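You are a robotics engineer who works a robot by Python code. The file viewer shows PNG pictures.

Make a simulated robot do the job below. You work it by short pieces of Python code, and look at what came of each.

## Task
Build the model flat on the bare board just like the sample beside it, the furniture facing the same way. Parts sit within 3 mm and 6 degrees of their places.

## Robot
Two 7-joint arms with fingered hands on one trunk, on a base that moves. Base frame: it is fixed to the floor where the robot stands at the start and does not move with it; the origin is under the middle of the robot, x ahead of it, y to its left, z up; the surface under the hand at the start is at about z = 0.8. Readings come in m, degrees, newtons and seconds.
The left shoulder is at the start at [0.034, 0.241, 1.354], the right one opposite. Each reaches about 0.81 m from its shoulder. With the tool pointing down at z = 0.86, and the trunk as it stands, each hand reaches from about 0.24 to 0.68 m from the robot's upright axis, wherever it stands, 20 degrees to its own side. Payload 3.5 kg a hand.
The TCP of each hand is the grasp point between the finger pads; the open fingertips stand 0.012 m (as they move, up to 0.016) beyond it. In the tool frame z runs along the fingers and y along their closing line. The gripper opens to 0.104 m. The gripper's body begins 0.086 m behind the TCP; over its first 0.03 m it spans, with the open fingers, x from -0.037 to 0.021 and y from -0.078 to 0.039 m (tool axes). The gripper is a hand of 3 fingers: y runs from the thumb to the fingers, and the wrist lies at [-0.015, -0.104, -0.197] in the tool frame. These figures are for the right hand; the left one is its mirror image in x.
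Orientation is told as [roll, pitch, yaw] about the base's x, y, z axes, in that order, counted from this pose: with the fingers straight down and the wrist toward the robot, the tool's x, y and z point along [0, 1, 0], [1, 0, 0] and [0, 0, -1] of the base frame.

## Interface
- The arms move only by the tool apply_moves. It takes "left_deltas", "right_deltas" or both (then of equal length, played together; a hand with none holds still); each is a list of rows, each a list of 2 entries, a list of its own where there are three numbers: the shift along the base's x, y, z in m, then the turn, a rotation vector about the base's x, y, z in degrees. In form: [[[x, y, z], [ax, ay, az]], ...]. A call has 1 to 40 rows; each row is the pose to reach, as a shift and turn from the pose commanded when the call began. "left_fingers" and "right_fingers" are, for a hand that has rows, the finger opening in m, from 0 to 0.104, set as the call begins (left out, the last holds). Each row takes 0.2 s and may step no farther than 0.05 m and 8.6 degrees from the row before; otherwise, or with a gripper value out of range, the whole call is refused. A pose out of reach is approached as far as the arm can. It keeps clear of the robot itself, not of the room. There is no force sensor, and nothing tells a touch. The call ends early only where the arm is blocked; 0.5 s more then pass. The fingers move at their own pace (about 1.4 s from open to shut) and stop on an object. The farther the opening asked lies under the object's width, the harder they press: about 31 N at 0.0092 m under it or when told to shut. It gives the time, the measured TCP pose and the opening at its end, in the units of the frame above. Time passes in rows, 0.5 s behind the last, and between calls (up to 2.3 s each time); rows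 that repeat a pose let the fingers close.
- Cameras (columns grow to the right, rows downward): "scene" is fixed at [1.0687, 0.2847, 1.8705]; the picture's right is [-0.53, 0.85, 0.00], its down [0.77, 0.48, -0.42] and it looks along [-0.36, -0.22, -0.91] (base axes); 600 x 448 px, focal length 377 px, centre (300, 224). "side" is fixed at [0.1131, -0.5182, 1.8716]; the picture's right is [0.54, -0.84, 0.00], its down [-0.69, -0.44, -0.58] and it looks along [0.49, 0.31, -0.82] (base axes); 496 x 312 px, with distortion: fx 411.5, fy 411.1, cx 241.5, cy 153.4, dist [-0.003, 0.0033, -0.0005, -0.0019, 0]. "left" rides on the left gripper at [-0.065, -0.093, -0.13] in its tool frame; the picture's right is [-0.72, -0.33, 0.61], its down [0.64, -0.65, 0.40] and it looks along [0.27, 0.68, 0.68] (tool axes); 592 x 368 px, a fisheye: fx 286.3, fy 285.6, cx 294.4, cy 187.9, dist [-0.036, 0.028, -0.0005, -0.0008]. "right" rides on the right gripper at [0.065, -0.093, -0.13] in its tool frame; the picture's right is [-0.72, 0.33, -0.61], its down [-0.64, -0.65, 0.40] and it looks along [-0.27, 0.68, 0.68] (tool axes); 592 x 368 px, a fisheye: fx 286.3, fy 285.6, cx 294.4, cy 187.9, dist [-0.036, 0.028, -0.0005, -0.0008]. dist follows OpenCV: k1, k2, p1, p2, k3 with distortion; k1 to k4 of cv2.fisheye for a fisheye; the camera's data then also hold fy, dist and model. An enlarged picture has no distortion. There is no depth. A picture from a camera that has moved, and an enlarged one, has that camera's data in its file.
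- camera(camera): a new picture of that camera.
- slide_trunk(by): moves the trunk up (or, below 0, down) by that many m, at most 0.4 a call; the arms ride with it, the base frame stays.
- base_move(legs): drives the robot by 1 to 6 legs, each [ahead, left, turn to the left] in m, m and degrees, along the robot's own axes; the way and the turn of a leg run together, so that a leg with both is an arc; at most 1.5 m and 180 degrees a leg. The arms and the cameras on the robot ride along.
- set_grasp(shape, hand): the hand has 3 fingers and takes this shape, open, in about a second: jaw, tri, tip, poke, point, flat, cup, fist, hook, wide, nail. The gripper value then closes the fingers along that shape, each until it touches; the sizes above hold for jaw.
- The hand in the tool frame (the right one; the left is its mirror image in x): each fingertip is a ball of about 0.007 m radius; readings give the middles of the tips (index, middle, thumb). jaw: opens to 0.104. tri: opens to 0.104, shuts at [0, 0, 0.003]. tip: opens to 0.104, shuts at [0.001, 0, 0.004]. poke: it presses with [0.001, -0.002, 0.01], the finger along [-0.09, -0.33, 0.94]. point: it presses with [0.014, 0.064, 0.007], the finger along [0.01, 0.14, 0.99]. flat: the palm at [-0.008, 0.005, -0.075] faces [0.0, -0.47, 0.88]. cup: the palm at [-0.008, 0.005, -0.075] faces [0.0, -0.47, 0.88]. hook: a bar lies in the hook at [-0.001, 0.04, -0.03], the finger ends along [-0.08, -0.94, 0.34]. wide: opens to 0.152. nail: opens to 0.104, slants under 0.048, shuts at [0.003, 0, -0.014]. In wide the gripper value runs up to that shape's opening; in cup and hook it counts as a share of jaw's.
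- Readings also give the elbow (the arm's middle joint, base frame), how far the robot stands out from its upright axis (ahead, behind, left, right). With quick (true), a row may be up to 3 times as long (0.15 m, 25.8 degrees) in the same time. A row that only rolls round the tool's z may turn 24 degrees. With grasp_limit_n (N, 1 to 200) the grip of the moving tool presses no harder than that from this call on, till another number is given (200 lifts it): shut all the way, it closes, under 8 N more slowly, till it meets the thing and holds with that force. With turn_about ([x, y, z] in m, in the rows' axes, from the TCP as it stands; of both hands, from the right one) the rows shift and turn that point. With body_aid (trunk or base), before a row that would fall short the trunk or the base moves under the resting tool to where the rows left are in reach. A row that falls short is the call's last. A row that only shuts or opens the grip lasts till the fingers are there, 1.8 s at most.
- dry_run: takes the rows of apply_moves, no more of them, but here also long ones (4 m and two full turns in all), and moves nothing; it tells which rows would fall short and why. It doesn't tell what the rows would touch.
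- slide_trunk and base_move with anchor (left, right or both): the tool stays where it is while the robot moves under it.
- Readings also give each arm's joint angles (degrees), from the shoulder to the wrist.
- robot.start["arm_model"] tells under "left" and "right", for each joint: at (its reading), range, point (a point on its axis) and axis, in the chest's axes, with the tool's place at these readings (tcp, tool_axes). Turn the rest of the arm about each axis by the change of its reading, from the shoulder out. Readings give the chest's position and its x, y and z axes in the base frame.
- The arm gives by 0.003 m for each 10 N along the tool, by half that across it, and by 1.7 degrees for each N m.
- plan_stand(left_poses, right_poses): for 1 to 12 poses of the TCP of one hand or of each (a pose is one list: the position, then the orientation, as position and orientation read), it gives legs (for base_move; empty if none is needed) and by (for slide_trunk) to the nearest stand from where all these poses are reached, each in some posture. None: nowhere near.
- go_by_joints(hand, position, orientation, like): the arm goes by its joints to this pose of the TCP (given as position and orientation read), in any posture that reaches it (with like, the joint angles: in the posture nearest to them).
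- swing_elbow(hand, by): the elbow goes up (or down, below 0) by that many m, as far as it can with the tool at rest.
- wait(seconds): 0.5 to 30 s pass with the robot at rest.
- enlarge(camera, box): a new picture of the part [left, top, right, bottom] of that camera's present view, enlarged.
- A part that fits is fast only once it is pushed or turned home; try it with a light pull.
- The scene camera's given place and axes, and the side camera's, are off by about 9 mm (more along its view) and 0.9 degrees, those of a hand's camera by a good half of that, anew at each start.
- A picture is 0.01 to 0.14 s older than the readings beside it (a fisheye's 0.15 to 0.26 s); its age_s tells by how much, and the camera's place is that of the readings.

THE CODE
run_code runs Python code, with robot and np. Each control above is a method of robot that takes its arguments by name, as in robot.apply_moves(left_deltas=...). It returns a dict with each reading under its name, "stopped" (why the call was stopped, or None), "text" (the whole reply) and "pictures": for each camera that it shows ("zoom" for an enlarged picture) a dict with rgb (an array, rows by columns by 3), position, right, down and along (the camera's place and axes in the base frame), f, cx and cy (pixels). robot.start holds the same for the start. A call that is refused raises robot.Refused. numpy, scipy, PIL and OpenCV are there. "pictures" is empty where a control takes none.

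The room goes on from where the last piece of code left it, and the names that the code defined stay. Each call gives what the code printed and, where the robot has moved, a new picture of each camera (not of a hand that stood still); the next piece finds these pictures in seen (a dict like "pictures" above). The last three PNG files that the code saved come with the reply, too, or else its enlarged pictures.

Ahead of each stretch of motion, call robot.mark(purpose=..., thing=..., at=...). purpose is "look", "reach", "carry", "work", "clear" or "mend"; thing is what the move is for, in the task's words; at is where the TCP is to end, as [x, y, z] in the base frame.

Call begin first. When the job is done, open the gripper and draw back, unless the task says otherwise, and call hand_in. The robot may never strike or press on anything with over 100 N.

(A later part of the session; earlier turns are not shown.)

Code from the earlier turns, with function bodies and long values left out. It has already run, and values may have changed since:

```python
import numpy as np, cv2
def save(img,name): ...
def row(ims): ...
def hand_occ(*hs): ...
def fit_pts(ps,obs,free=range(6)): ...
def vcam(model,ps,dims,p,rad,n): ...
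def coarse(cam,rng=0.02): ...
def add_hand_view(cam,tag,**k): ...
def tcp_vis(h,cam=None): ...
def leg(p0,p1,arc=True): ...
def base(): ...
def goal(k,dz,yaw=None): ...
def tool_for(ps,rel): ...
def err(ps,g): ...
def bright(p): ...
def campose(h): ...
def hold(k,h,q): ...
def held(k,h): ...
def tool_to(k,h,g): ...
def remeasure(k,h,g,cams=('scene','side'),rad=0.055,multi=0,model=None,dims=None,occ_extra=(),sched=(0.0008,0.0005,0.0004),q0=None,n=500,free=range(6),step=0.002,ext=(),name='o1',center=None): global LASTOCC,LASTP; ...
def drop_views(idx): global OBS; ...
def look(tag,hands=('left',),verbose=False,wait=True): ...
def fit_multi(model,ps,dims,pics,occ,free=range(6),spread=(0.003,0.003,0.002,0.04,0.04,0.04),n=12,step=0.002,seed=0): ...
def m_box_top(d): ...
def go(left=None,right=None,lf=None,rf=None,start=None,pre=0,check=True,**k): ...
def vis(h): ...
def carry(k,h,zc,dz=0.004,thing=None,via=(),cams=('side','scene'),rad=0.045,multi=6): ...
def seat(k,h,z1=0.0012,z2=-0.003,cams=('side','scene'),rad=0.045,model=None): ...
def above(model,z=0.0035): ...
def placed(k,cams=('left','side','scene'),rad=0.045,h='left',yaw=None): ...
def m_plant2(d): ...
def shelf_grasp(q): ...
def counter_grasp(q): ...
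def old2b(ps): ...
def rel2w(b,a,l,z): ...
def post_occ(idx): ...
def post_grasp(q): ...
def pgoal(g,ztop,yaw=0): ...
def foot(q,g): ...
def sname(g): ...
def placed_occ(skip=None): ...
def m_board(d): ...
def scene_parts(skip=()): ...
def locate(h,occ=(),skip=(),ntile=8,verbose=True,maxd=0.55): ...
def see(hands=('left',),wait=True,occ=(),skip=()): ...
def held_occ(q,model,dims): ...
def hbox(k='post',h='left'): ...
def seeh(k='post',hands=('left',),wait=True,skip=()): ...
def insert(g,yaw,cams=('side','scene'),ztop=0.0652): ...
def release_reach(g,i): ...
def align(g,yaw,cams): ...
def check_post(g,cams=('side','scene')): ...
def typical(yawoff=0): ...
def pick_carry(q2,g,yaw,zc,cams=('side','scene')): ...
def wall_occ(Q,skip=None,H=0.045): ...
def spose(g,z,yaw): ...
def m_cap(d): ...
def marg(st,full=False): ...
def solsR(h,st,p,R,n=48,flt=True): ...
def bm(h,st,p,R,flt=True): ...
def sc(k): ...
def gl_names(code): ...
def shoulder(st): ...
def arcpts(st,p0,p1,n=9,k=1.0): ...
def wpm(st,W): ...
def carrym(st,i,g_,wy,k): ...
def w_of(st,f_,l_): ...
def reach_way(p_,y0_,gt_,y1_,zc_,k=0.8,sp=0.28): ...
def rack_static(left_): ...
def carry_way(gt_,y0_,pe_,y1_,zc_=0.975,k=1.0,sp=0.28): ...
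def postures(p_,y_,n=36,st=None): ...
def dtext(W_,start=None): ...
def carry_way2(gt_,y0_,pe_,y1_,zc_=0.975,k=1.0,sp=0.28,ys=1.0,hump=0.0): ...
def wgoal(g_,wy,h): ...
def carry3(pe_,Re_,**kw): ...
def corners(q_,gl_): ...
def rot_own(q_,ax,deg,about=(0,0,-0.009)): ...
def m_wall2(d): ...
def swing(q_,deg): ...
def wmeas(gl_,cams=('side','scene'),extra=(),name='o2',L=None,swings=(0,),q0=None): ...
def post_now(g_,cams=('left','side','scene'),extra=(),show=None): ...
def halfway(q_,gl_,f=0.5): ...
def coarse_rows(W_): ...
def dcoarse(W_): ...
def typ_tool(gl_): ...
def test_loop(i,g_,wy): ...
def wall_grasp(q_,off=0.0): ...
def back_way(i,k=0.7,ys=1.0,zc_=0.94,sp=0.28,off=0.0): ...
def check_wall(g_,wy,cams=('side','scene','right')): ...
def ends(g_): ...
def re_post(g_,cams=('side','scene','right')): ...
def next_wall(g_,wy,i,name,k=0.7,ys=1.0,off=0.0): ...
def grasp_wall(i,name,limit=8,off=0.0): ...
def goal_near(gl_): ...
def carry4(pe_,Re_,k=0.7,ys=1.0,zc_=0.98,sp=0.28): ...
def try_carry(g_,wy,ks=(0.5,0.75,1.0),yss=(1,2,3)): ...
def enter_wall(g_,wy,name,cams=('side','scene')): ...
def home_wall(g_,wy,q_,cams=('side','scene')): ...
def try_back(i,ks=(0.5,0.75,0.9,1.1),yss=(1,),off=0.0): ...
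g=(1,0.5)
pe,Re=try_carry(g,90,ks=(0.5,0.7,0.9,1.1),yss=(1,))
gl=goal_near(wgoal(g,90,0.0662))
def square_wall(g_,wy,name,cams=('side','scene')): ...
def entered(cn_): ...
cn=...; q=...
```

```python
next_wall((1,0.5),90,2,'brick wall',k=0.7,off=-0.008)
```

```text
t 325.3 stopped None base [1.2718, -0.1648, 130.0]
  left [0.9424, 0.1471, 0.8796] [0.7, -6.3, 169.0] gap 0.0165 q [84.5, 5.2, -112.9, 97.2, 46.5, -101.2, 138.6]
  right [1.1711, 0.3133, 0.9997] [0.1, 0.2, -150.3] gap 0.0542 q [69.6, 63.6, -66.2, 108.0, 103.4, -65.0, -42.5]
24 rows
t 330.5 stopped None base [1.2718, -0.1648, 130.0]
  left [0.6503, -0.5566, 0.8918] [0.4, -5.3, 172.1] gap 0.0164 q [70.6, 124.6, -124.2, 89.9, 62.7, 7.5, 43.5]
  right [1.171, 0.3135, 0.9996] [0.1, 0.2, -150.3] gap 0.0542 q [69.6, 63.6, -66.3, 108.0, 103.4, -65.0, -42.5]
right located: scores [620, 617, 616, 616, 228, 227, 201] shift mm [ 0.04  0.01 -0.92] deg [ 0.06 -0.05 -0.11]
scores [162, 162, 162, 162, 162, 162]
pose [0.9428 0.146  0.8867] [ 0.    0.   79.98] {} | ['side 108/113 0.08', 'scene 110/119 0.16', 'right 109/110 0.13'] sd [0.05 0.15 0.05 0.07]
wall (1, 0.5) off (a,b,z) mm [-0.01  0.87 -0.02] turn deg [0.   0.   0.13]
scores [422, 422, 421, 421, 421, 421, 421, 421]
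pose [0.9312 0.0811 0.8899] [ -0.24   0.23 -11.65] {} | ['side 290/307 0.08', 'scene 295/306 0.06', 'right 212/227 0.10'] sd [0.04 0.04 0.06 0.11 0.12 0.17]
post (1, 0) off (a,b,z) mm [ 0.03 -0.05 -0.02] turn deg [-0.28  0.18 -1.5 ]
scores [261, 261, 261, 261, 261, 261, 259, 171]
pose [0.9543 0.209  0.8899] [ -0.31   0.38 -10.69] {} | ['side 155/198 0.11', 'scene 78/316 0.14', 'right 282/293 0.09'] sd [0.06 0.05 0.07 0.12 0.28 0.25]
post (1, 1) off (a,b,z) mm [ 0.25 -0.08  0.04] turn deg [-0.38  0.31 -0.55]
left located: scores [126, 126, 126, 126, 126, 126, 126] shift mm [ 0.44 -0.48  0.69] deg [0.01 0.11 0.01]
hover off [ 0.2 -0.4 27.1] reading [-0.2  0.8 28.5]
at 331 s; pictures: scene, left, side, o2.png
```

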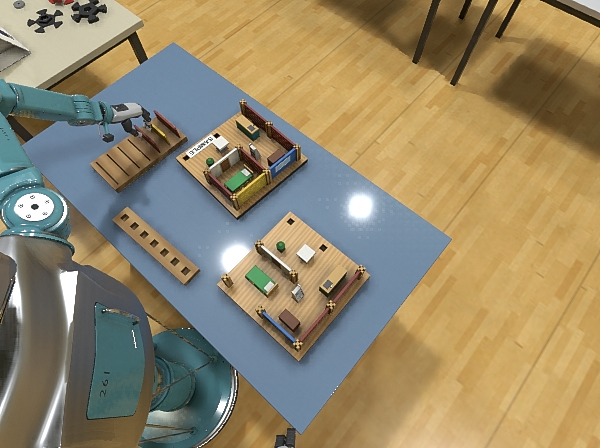

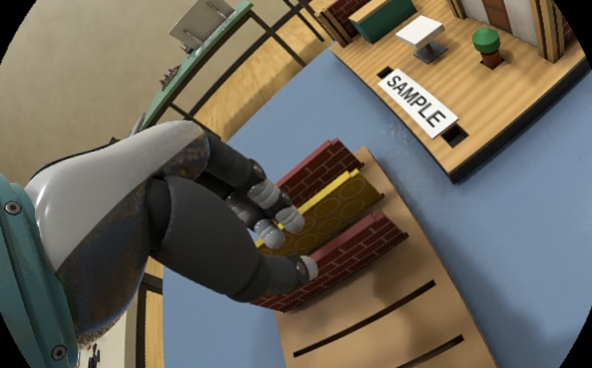

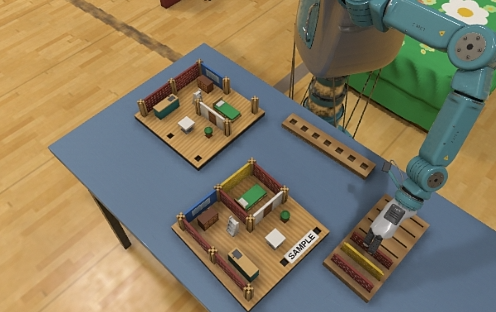

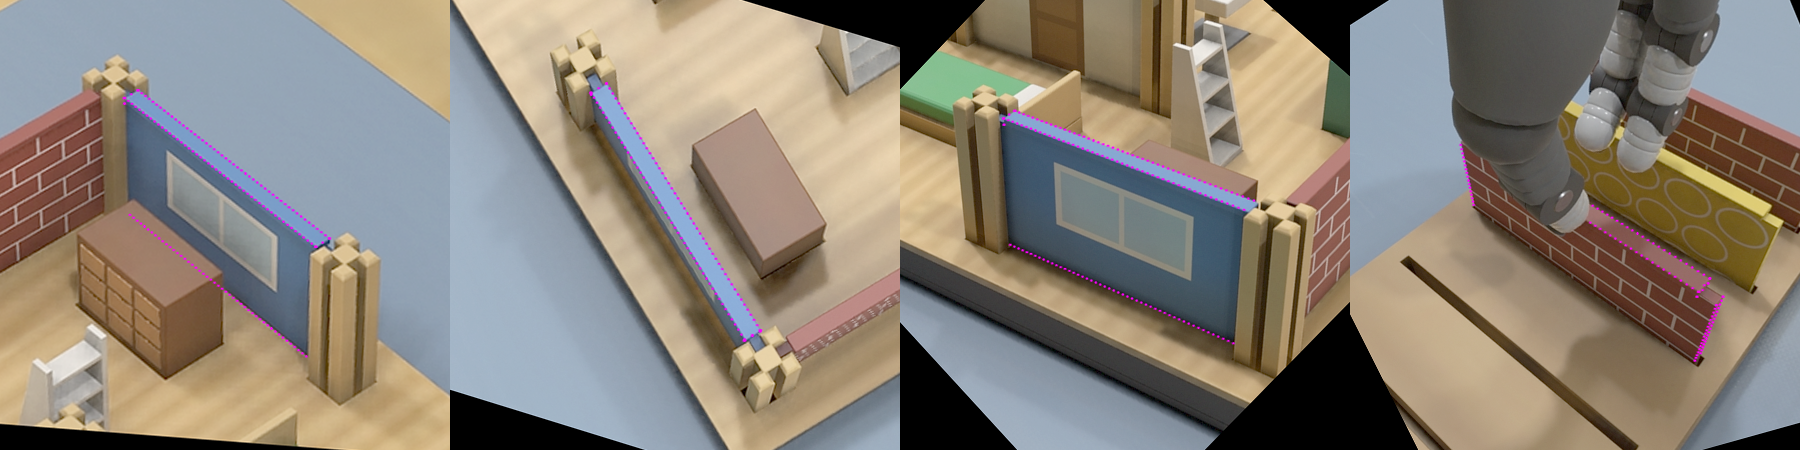

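```python
q=grasp_wall(2,'brick wall',off=-0.008)
g=(0.5,0); pe,Re=try_carry(g,0,ks=(0.3,0.5,0.7,0.9),yss=(1,1.5,2,3))
```

```text
4 rows
t 332.1 stopped None base [1.2718, -0.1648, 130.0]
  left [0.6496, -0.5578, 0.8648] [0.4, -5.3, 172.1] gap 0.0164 q [79.6, 123.5, -130.9, 86.7, 62.6, 6.5, 40.2]
  right [1.1711, 0.3133, 0.9997] [0.1, 0.2, -150.3] gap 0.0542 q [69.6, 63.6, -66.3, 108.0, 103.4, -65.0, -42.5]
t 333.5 stopped None base [1.2718, -0.1648, 130.0]
  left [0.6498, -0.5579, 0.865] [0.5, -5.3, 172.1] gap 0.0017 q [79.6, 123.5, -130.9, 86.7, 62.6, 6.4, 40.2]
  right [1.1711, 0.3133, 0.9997] [0.1, 0.2, -150.3] gap 0.0542 q [69.6, 63.6, -66.3, 108.0, 103.4, -65.0, -42.5]
left located: scores [61, 61, 61, 60, 60, 59, 58] shift mm [ 1.35 -0.26  0.56] deg [-0.04  0.13  0.1 ]
[[-0.0062, 0.0065, 0.0043], [0.0109, 0.0089, 0.004], [0.0001, -0.0082, 0.0026]] [1.6 0.1 0.9]
scores [180, 180, 180, 179, 176, 123]
pose [ 0.6497 -0.5664  0.871 ] [ 1.15 -0.28 78.15] {} | ['left 70/102 0.13', 'side 117/137 0.10', 'scene 144/165 0.06'] sd [0.04 0.06 0.11 0.12 0.2  0.06]
off (a,b,z) mm [-0.33 -0.22  1.29] turn deg [ 1.28 -0.11  0.17]
[0.8761 0.0901 0.9519] [ 1.7577 -5.4262 83.7439]
0.3 [(1, 27, 'ok'), (1.5, 28, 'ok'), (2, 28, 'ok'), (3, 30, '(row 14: joint 4 at its end (')]
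0.5 [(1, 28, 'ok'), (1.5, 28, 'ok'), (2, 28, 'ok'), (3, 30, 'ok')]
0.7 [(1, 28, 'ok'), (1.5, 28, 'ok'), (2, 29, 'ok'), (3, 30, 'ok')]
0.9 [(1, 29, 'ok'), (1.5, 29, 'ok'), (2, 29, 'ok'), (3, 31, 'ok')]
at 334 s; pictures: scene, left, side, o1.png
```

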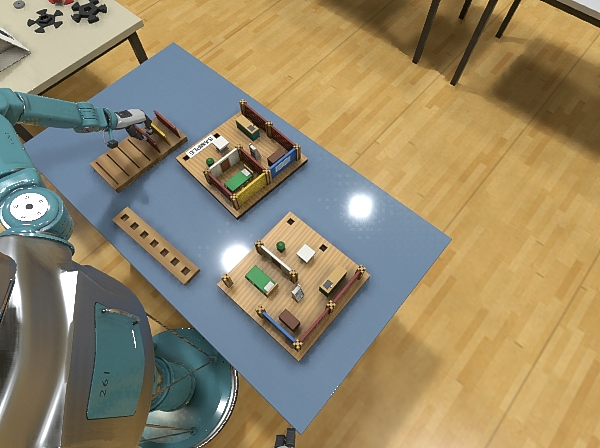

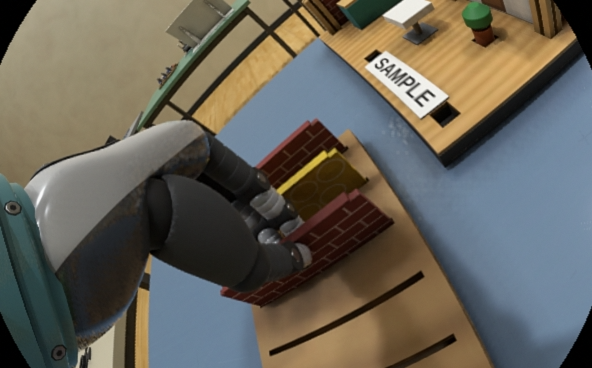

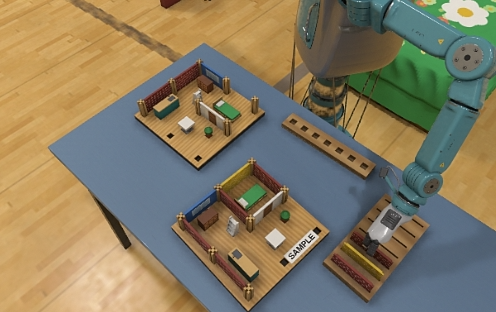

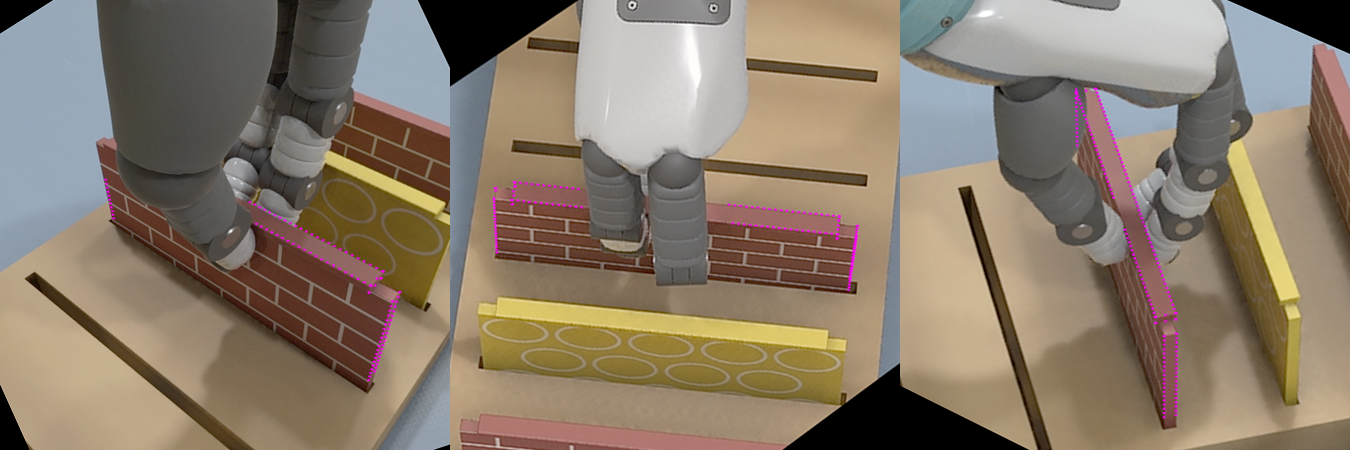

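```python
pe=pe+[0,0,0.002]
robot.mark(purpose='carry',thing='brick wall',at=pe.tolist())
go(carry4(pe,Re,k=0.55,ys=1.4),start=vis('left')); rack_static([])
gl=goal_near(wgoal(g,0,0.0662))
q,cn=wmeas(gl,cams=('side','scene'),swings=(-5,-2.5,0,2.5))
```

```text
24 rows
t 339.1 stopped None base [1.2718, -0.1648, 130.0]
  left [0.8737, 0.0902, 0.954] [1.5, -5.3, 83.9] gap 0.0028 q [67.9, 55.7, -78.5, 120.9, 53.6, -48.6, 24.2]
  right [1.1711, 0.3134, 0.9997] [0.1, 0.2, -150.3] gap 0.0542 q [69.4, 63.5, -66.3, 107.9, 103.3, -64.9, -42.6]
left located: scores [592, 592, 591, 583, 232, 197, 193] shift mm [-0.97 -0.91  1.07] deg [ 0.03  0.05 -0.  ]
scores [310, 310, 310, 310, 310, 281, 265, 176]
pose [0.8652 0.0909 0.9604] [ 0.29 -2.13 -9.16] {} | ['left 185/191 0.07', 'side 200/212 0.07', 'scene 174/190 0.07'] sd [0.06 0.05 0.07 0.05 0.07 0.04]
moved in hand off (a,b,z) mm [ 0.02 -1.37  0.5 ] turn deg [ 0.73 -1.75  0.93]
off (a,b,z) mm [-1.76 -1.92  7.5 ] turn deg [ 0.64 -2.05  0.92]
bottom corners (along, across, up) mm [[0.53, -2.15, 5.38], [0.44, -0.24, 9.71]]
at 340 s; pictures: scene, left, side, o2.png
```

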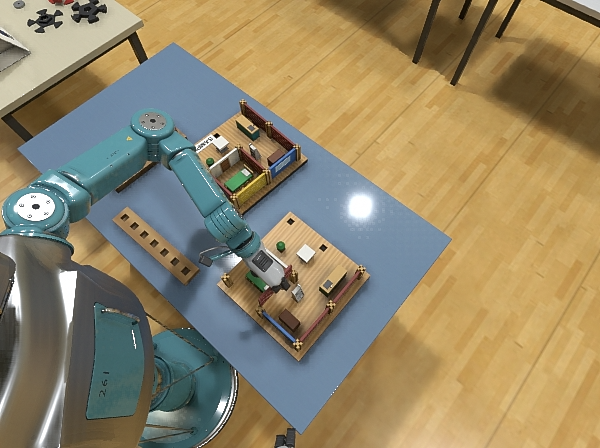

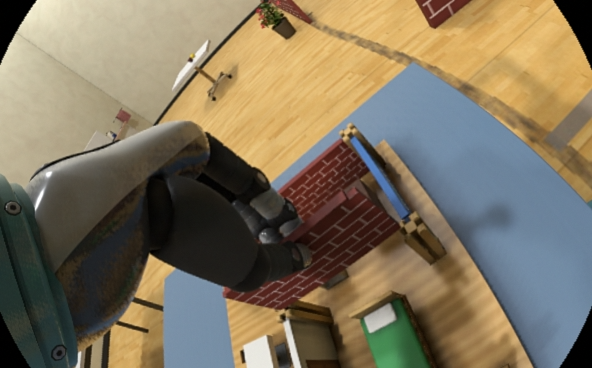

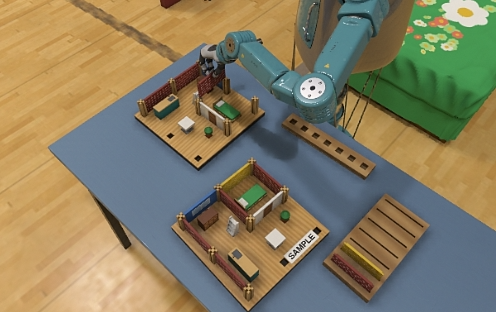

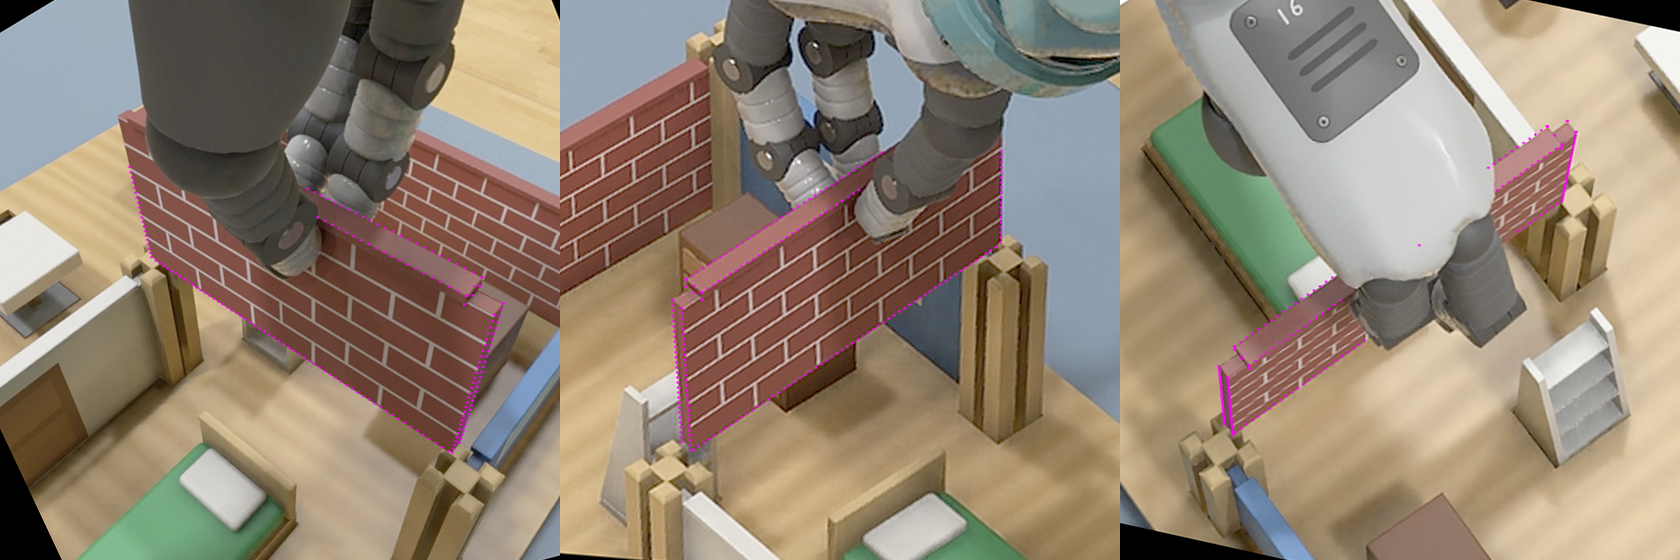

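```python
q,cn=enter_wall(g,0,'brick wall')
```

```text
6 rows
t 341.3 stopped None base [1.2718, -0.1648, 130.0]
  left [0.8763, 0.0913, 0.9401] [3.6, -4.8, 82.6] gap 0.0028 q [67.8, 54.6, -80.8, 120.6, 49.6, -48.2, 25.0]
  right [1.1711, 0.3133, 0.9997] [0.1, 0.2, -150.3] gap 0.0542 q [69.5, 63.6, -66.3, 107.9, 103.4, -64.9, -42.6]
left located: scores [506, 498, 445, 442, 420, 391, 267] shift mm [ 1.22 -0.42 -0.45] deg [-0.09 -0.   -0.01]
scores [296, 130]
pose [0.8676 0.0914 0.9472] [ 1.63  0.08 -8.5 ] {} | ['left 175/184 0.05', 'side 189/205 0.05', 'scene 162/184 0.07'] sd [0.05 0.05 0.06 0.05 0.07 0.04]
moved in hand off (a,b,z) mm [ 0.27 -1.01 -0.08] turn deg [1.56 0.24 1.66]
off (a,b,z) mm [ 0.5  -0.99 -5.65] turn deg [1.6  0.34 1.59]
bottom corners (along, across, up) mm [[0.13, -0.92, -5.28], [0.08, 2.43, -5.96]]
at 342 s; pictures: scene, left, side, o2.png
```

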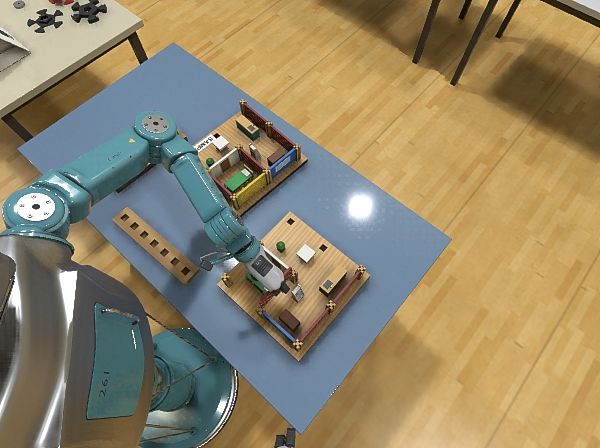

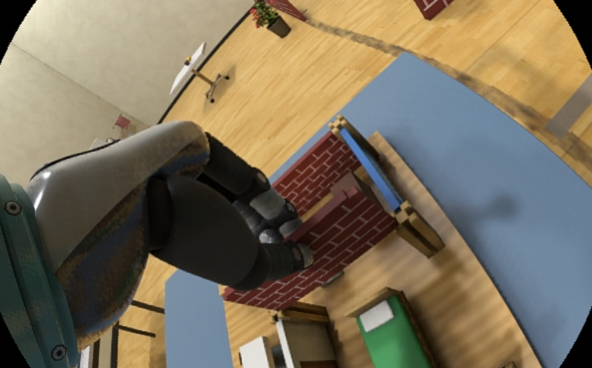

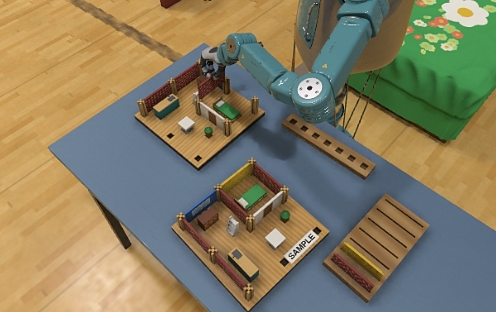

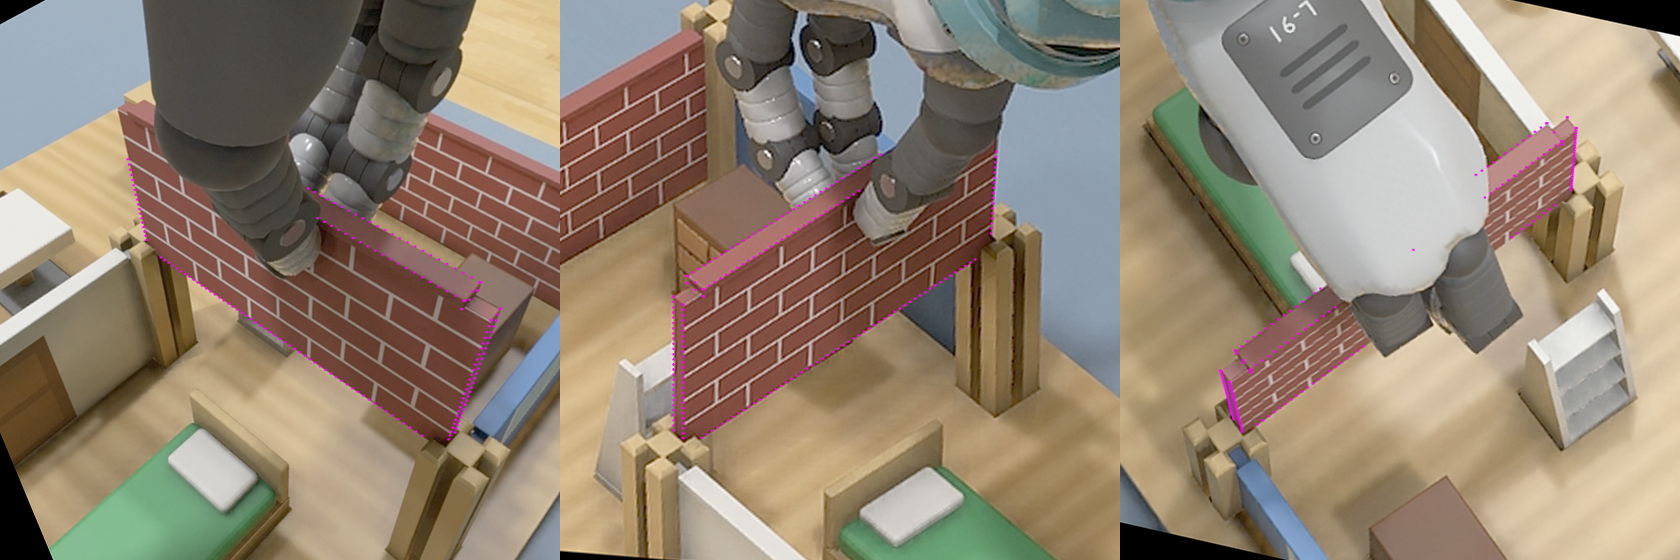

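```python
ex_=wall_occ({0:q},H=0.063)
ims=[row(post_now(g_,extra=ex_)[1]) for g_ in [(1,0),(0,0)]]
save(np.concatenate(ims,0),'o1')
```

```text
scores [448, 448, 448, 448, 448, 448, 447, 213]
pose [0.9317 0.0829 0.89  ] [ -1.39   0.31 -10.79] {} | ['left 286/298 0.03', 'side 250/267 0.06', 'scene 262/286 0.07'] sd [0.03 0.05 0.08 0.09 0.06 0.13]
post (1, 0) off (a,b,z) mm [0.14 1.85 0.16] turn deg [-1.42  0.06 -0.64]
scores [365, 365, 365, 364, 364, 315, 297, 224]
pose [0.8032 0.1032 0.8898] [  0.51  -0.12 -10.31] {} | ['left 186/192 0.06', 'side 234/249 0.08', 'scene 250/257 0.07'] sd [0.05 0.04 0.08 0.07 0.08 0.15]
post (0, 0) off (a,b,z) mm [ 0.1  -0.83 -0.09] turn deg [ 0.52 -0.03 -0.17]
at 342 s; pictures: o1.png
```

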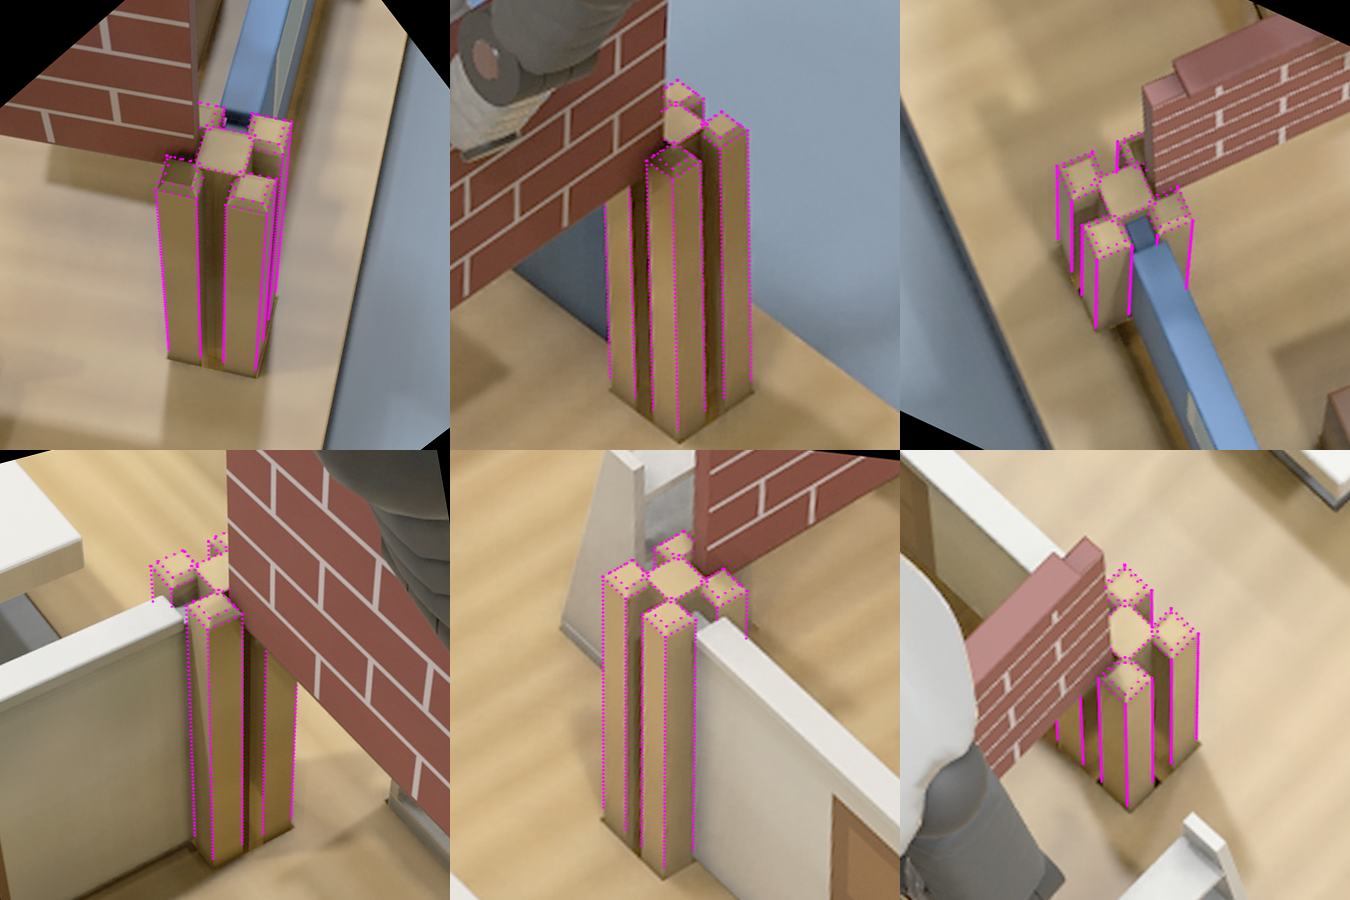

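```python
q,cn=home_wall(g,0,q); try_back(1)
```

```text
9 rows
t 344.0 stopped None base [1.2718, -0.1648, 130.0]
  left [0.8759, 0.0931, 0.8802] [3.4, -4.0, 81.8] gap 0.0003 q [61.6, 51.5, -83.0, 113.5, 44.3, -42.5, 23.1]
  right [1.1711, 0.3133, 0.9997] [0.1, 0.2, -150.3] gap 0.0542 q [69.5, 63.6, -66.3, 107.9, 103.4, -64.9, -42.6]
left located: scores [478, 478, 477, 477, 477, 475, 402] shift mm [-0.03 -1.01 -0.06] deg [ 0.14  0.03 -0.04]
scores [127, 127]
pose [0.8675 0.093  0.8866] [-0.39  0.49 -9.52] {} | ['left 86/106 0.08', 'side 96/109 0.12', 'scene 54/68 0.11'] sd [0.12 0.06 0.09 0.08 0.12 0.08]
moved in hand off (a,b,z) mm [ 0.07  0.56 -0.05] turn deg [-0.47  0.42  0.56]
off (a,b,z) mm [ 0.07  0.56 -0.05] turn deg [-0.47  0.42  0.56]
bottom corners (along, across, up) mm [[-0.38, -0.55, 0.39], [-0.39, 0.63, -0.49]]
0.5 [(1, 24, 'ok')]
0.75 [(1, 24, 'ok')]
0.9 [(1, 25, 'ok')]
1.1 [(1, 25, 'ok')]
at 345 s; pictures: scene, left, side, o2.png
```

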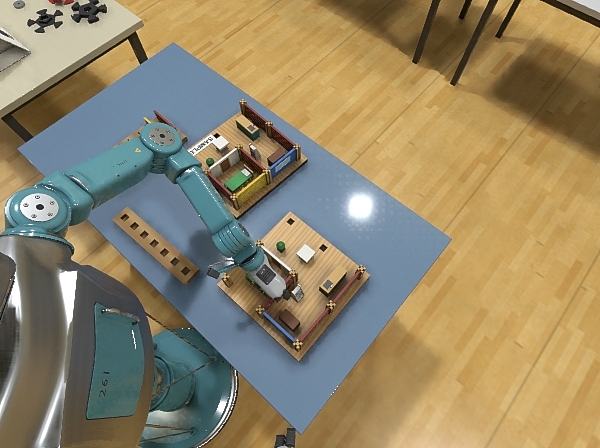

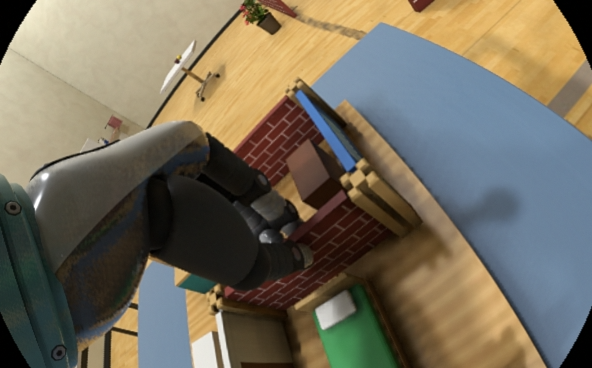

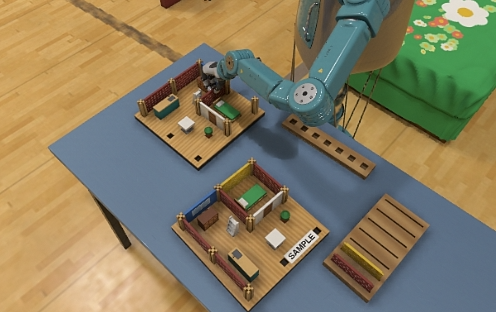

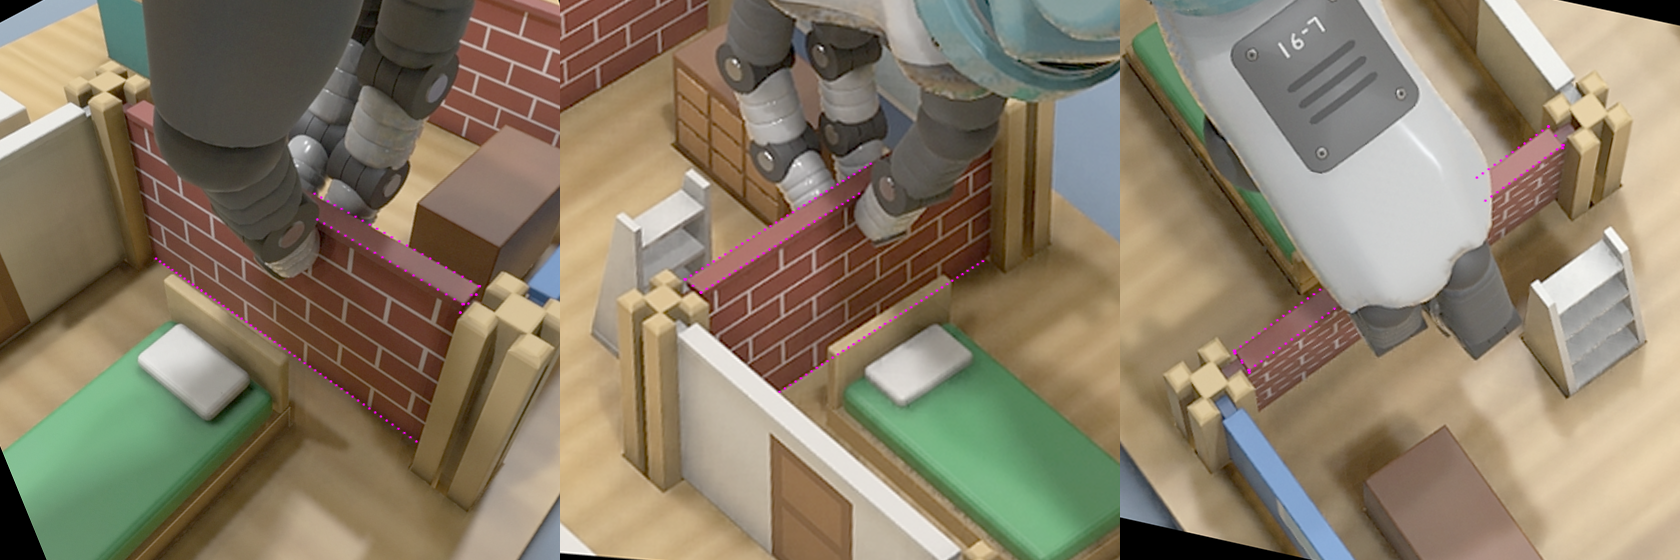

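```python
next_wall((0.5,0),0,1,'yellow wall',k=0.6)
```

```text
t 345.9 stopped None base [1.2718, -0.1648, 130.0]
  left [0.8759, 0.093, 0.8798] [3.5, -3.8, 81.9] gap 0.0161 q [61.5, 51.5, -83.0, 113.5, 44.2, -42.5, 23.2]
  right [1.1711, 0.3133, 0.9997] [0.1, 0.2, -150.3] gap 0.0542 q [69.5, 63.6, -66.3, 107.9, 103.4, -64.9, -42.6]
22 rows
t 350.6 stopped None base [1.2718, -0.1648, 130.0]
  left [0.6099, -0.555, 0.8915] [0.0, -5.1, 171.8] gap 0.0163 q [65.9, 116.2, -122.2, 80.3, 51.7, 11.2, 61.4]
  right [1.1712, 0.3133, 0.9997] [0.1, 0.2, -150.3] gap 0.0542 q [69.2, 63.5, -66.5, 107.7, 103.3, -64.7, -42.8]
right located: scores [601, 601, 601, 598, 280, 257, 206] shift mm [ 0.76  0.09 -0.21] deg [ 0.03 -0.11 -0.15]
scores [204, 204, 204, 204, 204, 204]
pose [0.8674 0.0925 0.8868] [ 0.    0.   -9.49] {} | ['side 111/114 0.04', 'scene 114/118 0.04', 'right 110/110 0.05'] sd [0.13 0.03 0.04 0.05]
wall (0.5, 0) off (a,b,z) mm [ 0.23 -0.08  0.13] turn deg [0.   0.   0.65]
scores [379, 379, 379, 379, 379, 379, 379, 294]
pose [0.8033 0.1038 0.8898] [ -0.14   0.21 -10.52] {} | ['side 249/255 0.06', 'scene 269/274 0.07', 'right 165/225 0.09'] sd [0.04 0.04 0.06 0.2  0.27 0.17]
post (0, 0) off (a,b,z) mm [ 0.13 -0.25 -0.08] turn deg [-0.18  0.18 -0.37]
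scores [376, 376, 376, 376, 376, 376, 376, 375]
pose [0.9314 0.0813 0.89  ] [ -0.55   0.43 -11.01] {} | ['side 246/253 0.09', 'scene 266/299 0.06', 'right 207/227 0.11'] sd [0.04 0.04 0.06 0.13 0.13 0.16]
post (1, 0) off (a,b,z) mm [0.14 0.26 0.08] turn deg [-0.62  0.33 -0.86]
left located: scores [75, 75, 75, 75, 74, 74, 74] shift mm [ 0.81 -0.81  0.45] deg [-0.06  0.41  0.01]
hover off [ 0.8  1.  27.7] reading [ 1.3  2.  28.6]
at 351 s; pictures: scene, left, side, o2.png
```

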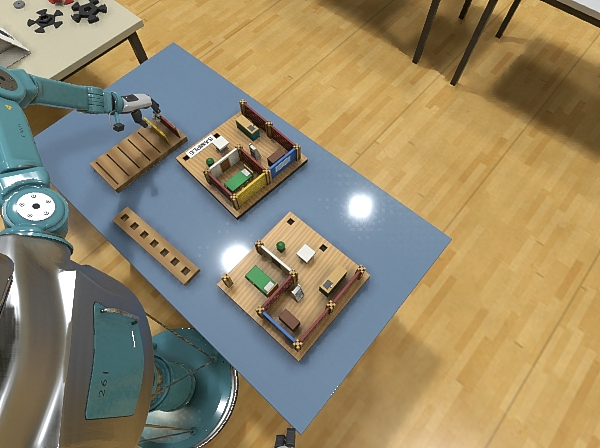

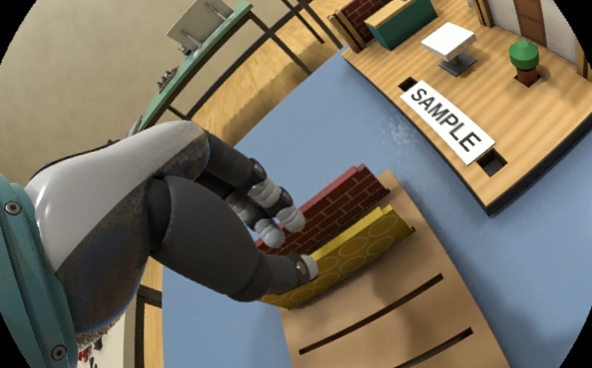

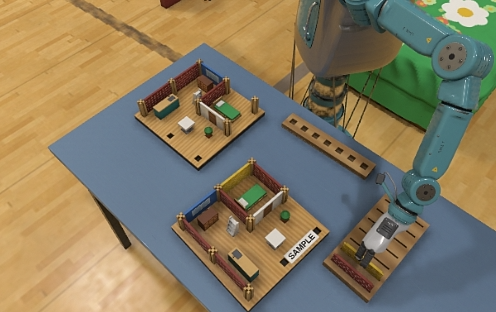

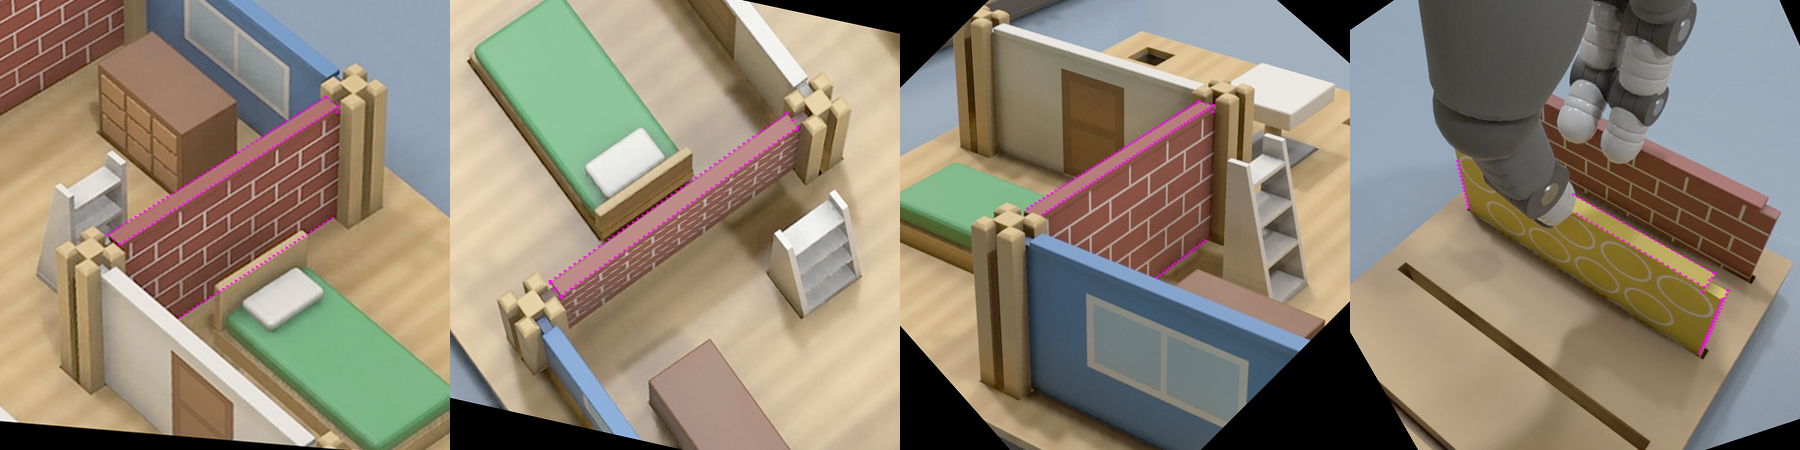

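```python
q=grasp_wall(1,'yellow wall')
g=(1,-0.5); pe,Re=try_carry(g,90,ks=(0.3,0.5,0.7,0.9,1.1),yss=(1,))
```

```text
4 rows
t 352.3 stopped None base [1.2718, -0.1648, 130.0]
  left [0.6074, -0.5591, 0.8643] [0.5, -4.7, 172.3] gap 0.0163 q [75.4, 113.7, -130.9, 76.4, 53.6, 10.3, 57.8]
  right [1.1711, 0.3133, 0.9997] [0.1, 0.2, -150.3] gap 0.0542 q [69.2, 63.5, -66.5, 107.7, 103.3, -64.7, -42.8]
t 353.7 stopped None base [1.2718, -0.1648, 130.0]
  left [0.6075, -0.5589, 0.8643] [0.5, -4.7, 172.3] gap 0.0 q [75.4, 113.7, -130.9, 76.4, 53.6, 10.3, 57.8]
  right [1.1712, 0.3133, 0.9997] [0.1, 0.2, -150.3] gap 0.0542 q [69.2, 63.5, -66.5, 107.7, 103.3, -64.7, -42.8]
[[-0.0048, 0.0062, 0.0035], [0.0109, 0.0086, 0.0042], [0.0004, -0.0082, 0.003]] [-0.6 -0.8 -0.3]
scores [208, 208, 208, 208, 208, 122]
pose [ 0.6079 -0.5578  0.8698] [ 0.04 -0.81 77.93] {} | ['left 76/107 0.21', 'side 130/134 0.03', 'scene 141/166 0.05'] sd [0.03 0.05 0.07 0.09 0.16 0.04]
off (a,b,z) mm [-1.01 -0.47  0.26] turn deg [ 0.18 -0.85 -0.02]
[0.9198 0.0175 0.9519] [  0.6668  -5.5334 174.0719]
0.3 [(1, 27, '(row 12: joint 4 at its end (')]
0.5 [(1, 27, '(row 14: joint 4 at its end (')]
0.7 [(1, 27, 'ok')]
0.9 [(1, 28, 'ok')]
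1.1 [(1, 29, 'ok')]
at 354 s; pictures: scene, left, side, o1.png
```

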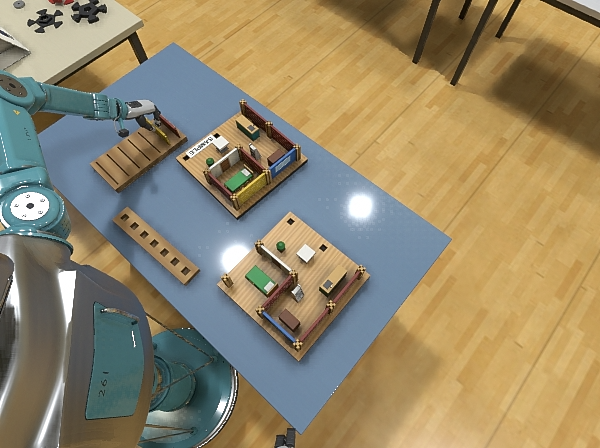

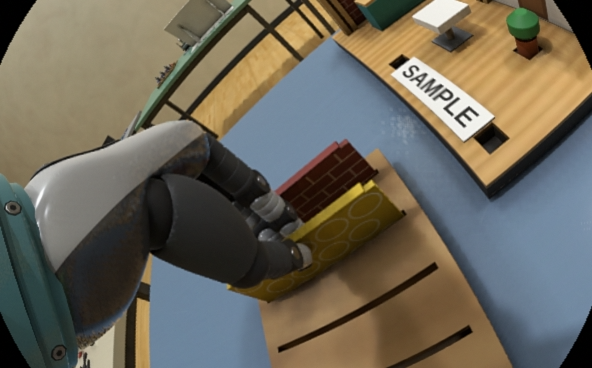

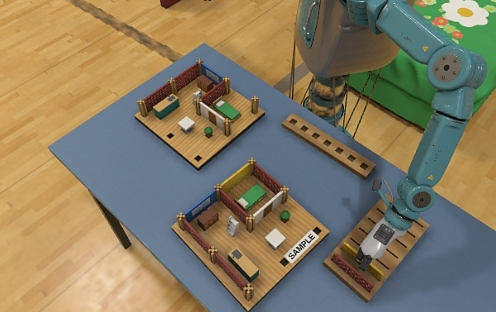

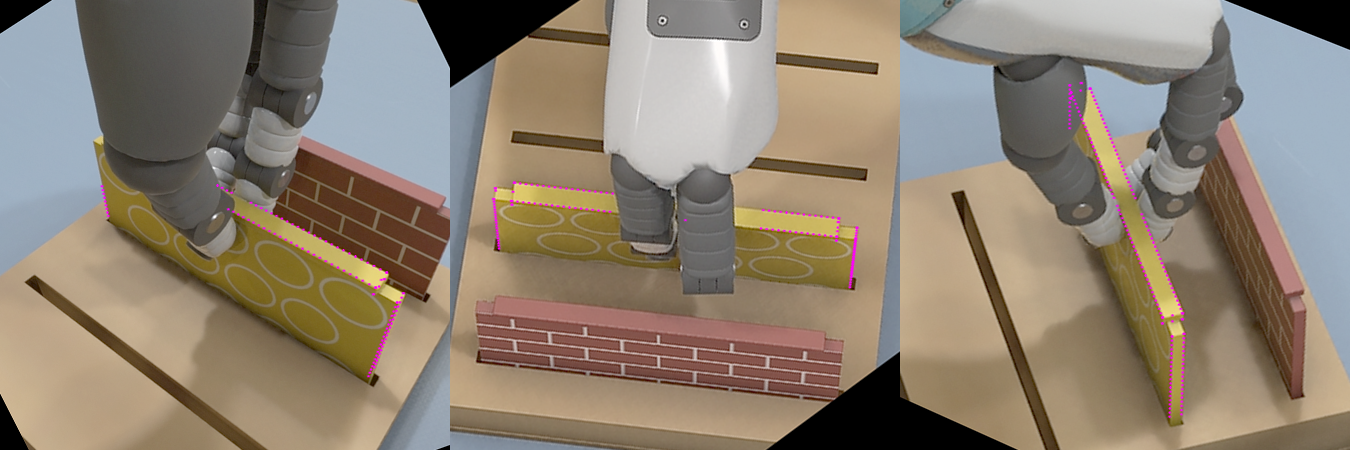

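```python
robot.mark(purpose='carry',thing='yellow wall',at=pe.tolist())
go(carry4(pe,Re,k=0.9),start=vis('left')); rack_static([])
gl=goal_near(wgoal(g,90,0.0662))
q,cn=wmeas(gl,cams=('side','scene'),swings=(-5,-2.5,0,2.5))
```

```text
24 rows
t 359.6 stopped None base [1.2718, -0.1648, 130.0]
  left [0.9194, 0.0187, 0.9525] [0.6, -5.8, 173.9] gap 0.0 q [94.5, 22.4, -113.4, 131.8, 56.1, -112.6, 155.0]
  right [1.1712, 0.3132, 1.0] [0.1, 0.2, -150.3] gap 0.0542 q [69.5, 63.6, -66.3, 108.0, 103.4, -64.9, -42.6]
left located: scores [1398, 1398, 1398, 1398, 1397, 1396, 1341] shift mm [ 0.76 -0.19  0.69] deg [ 0.07 -0.08  0.06]
scores [266, 266, 266, 266, 266, 266, 266, 263]
pose [0.9206 0.0182 0.9586] [-0.35  1.12 79.68] {} | ['left 188/197 0.08', 'side 184/216 0.12', 'scene 116/122 0.06'] sd [0.05 0.06 0.07 0.09 0.07 0.04]
moved in hand off (a,b,z) mm [ 0.72  1.01 -0.02] turn deg [-0.56  0.9   0.04]
off (a,b,z) mm [0.55 1.02 5.76] turn deg [-0.54  1.04 -0.13]
bottom corners (along, across, up) mm [[0.43, 0.72, 6.34], [0.42, 0.46, 5.2]]
at 360 s; pictures: scene, left, side, o2.png
```

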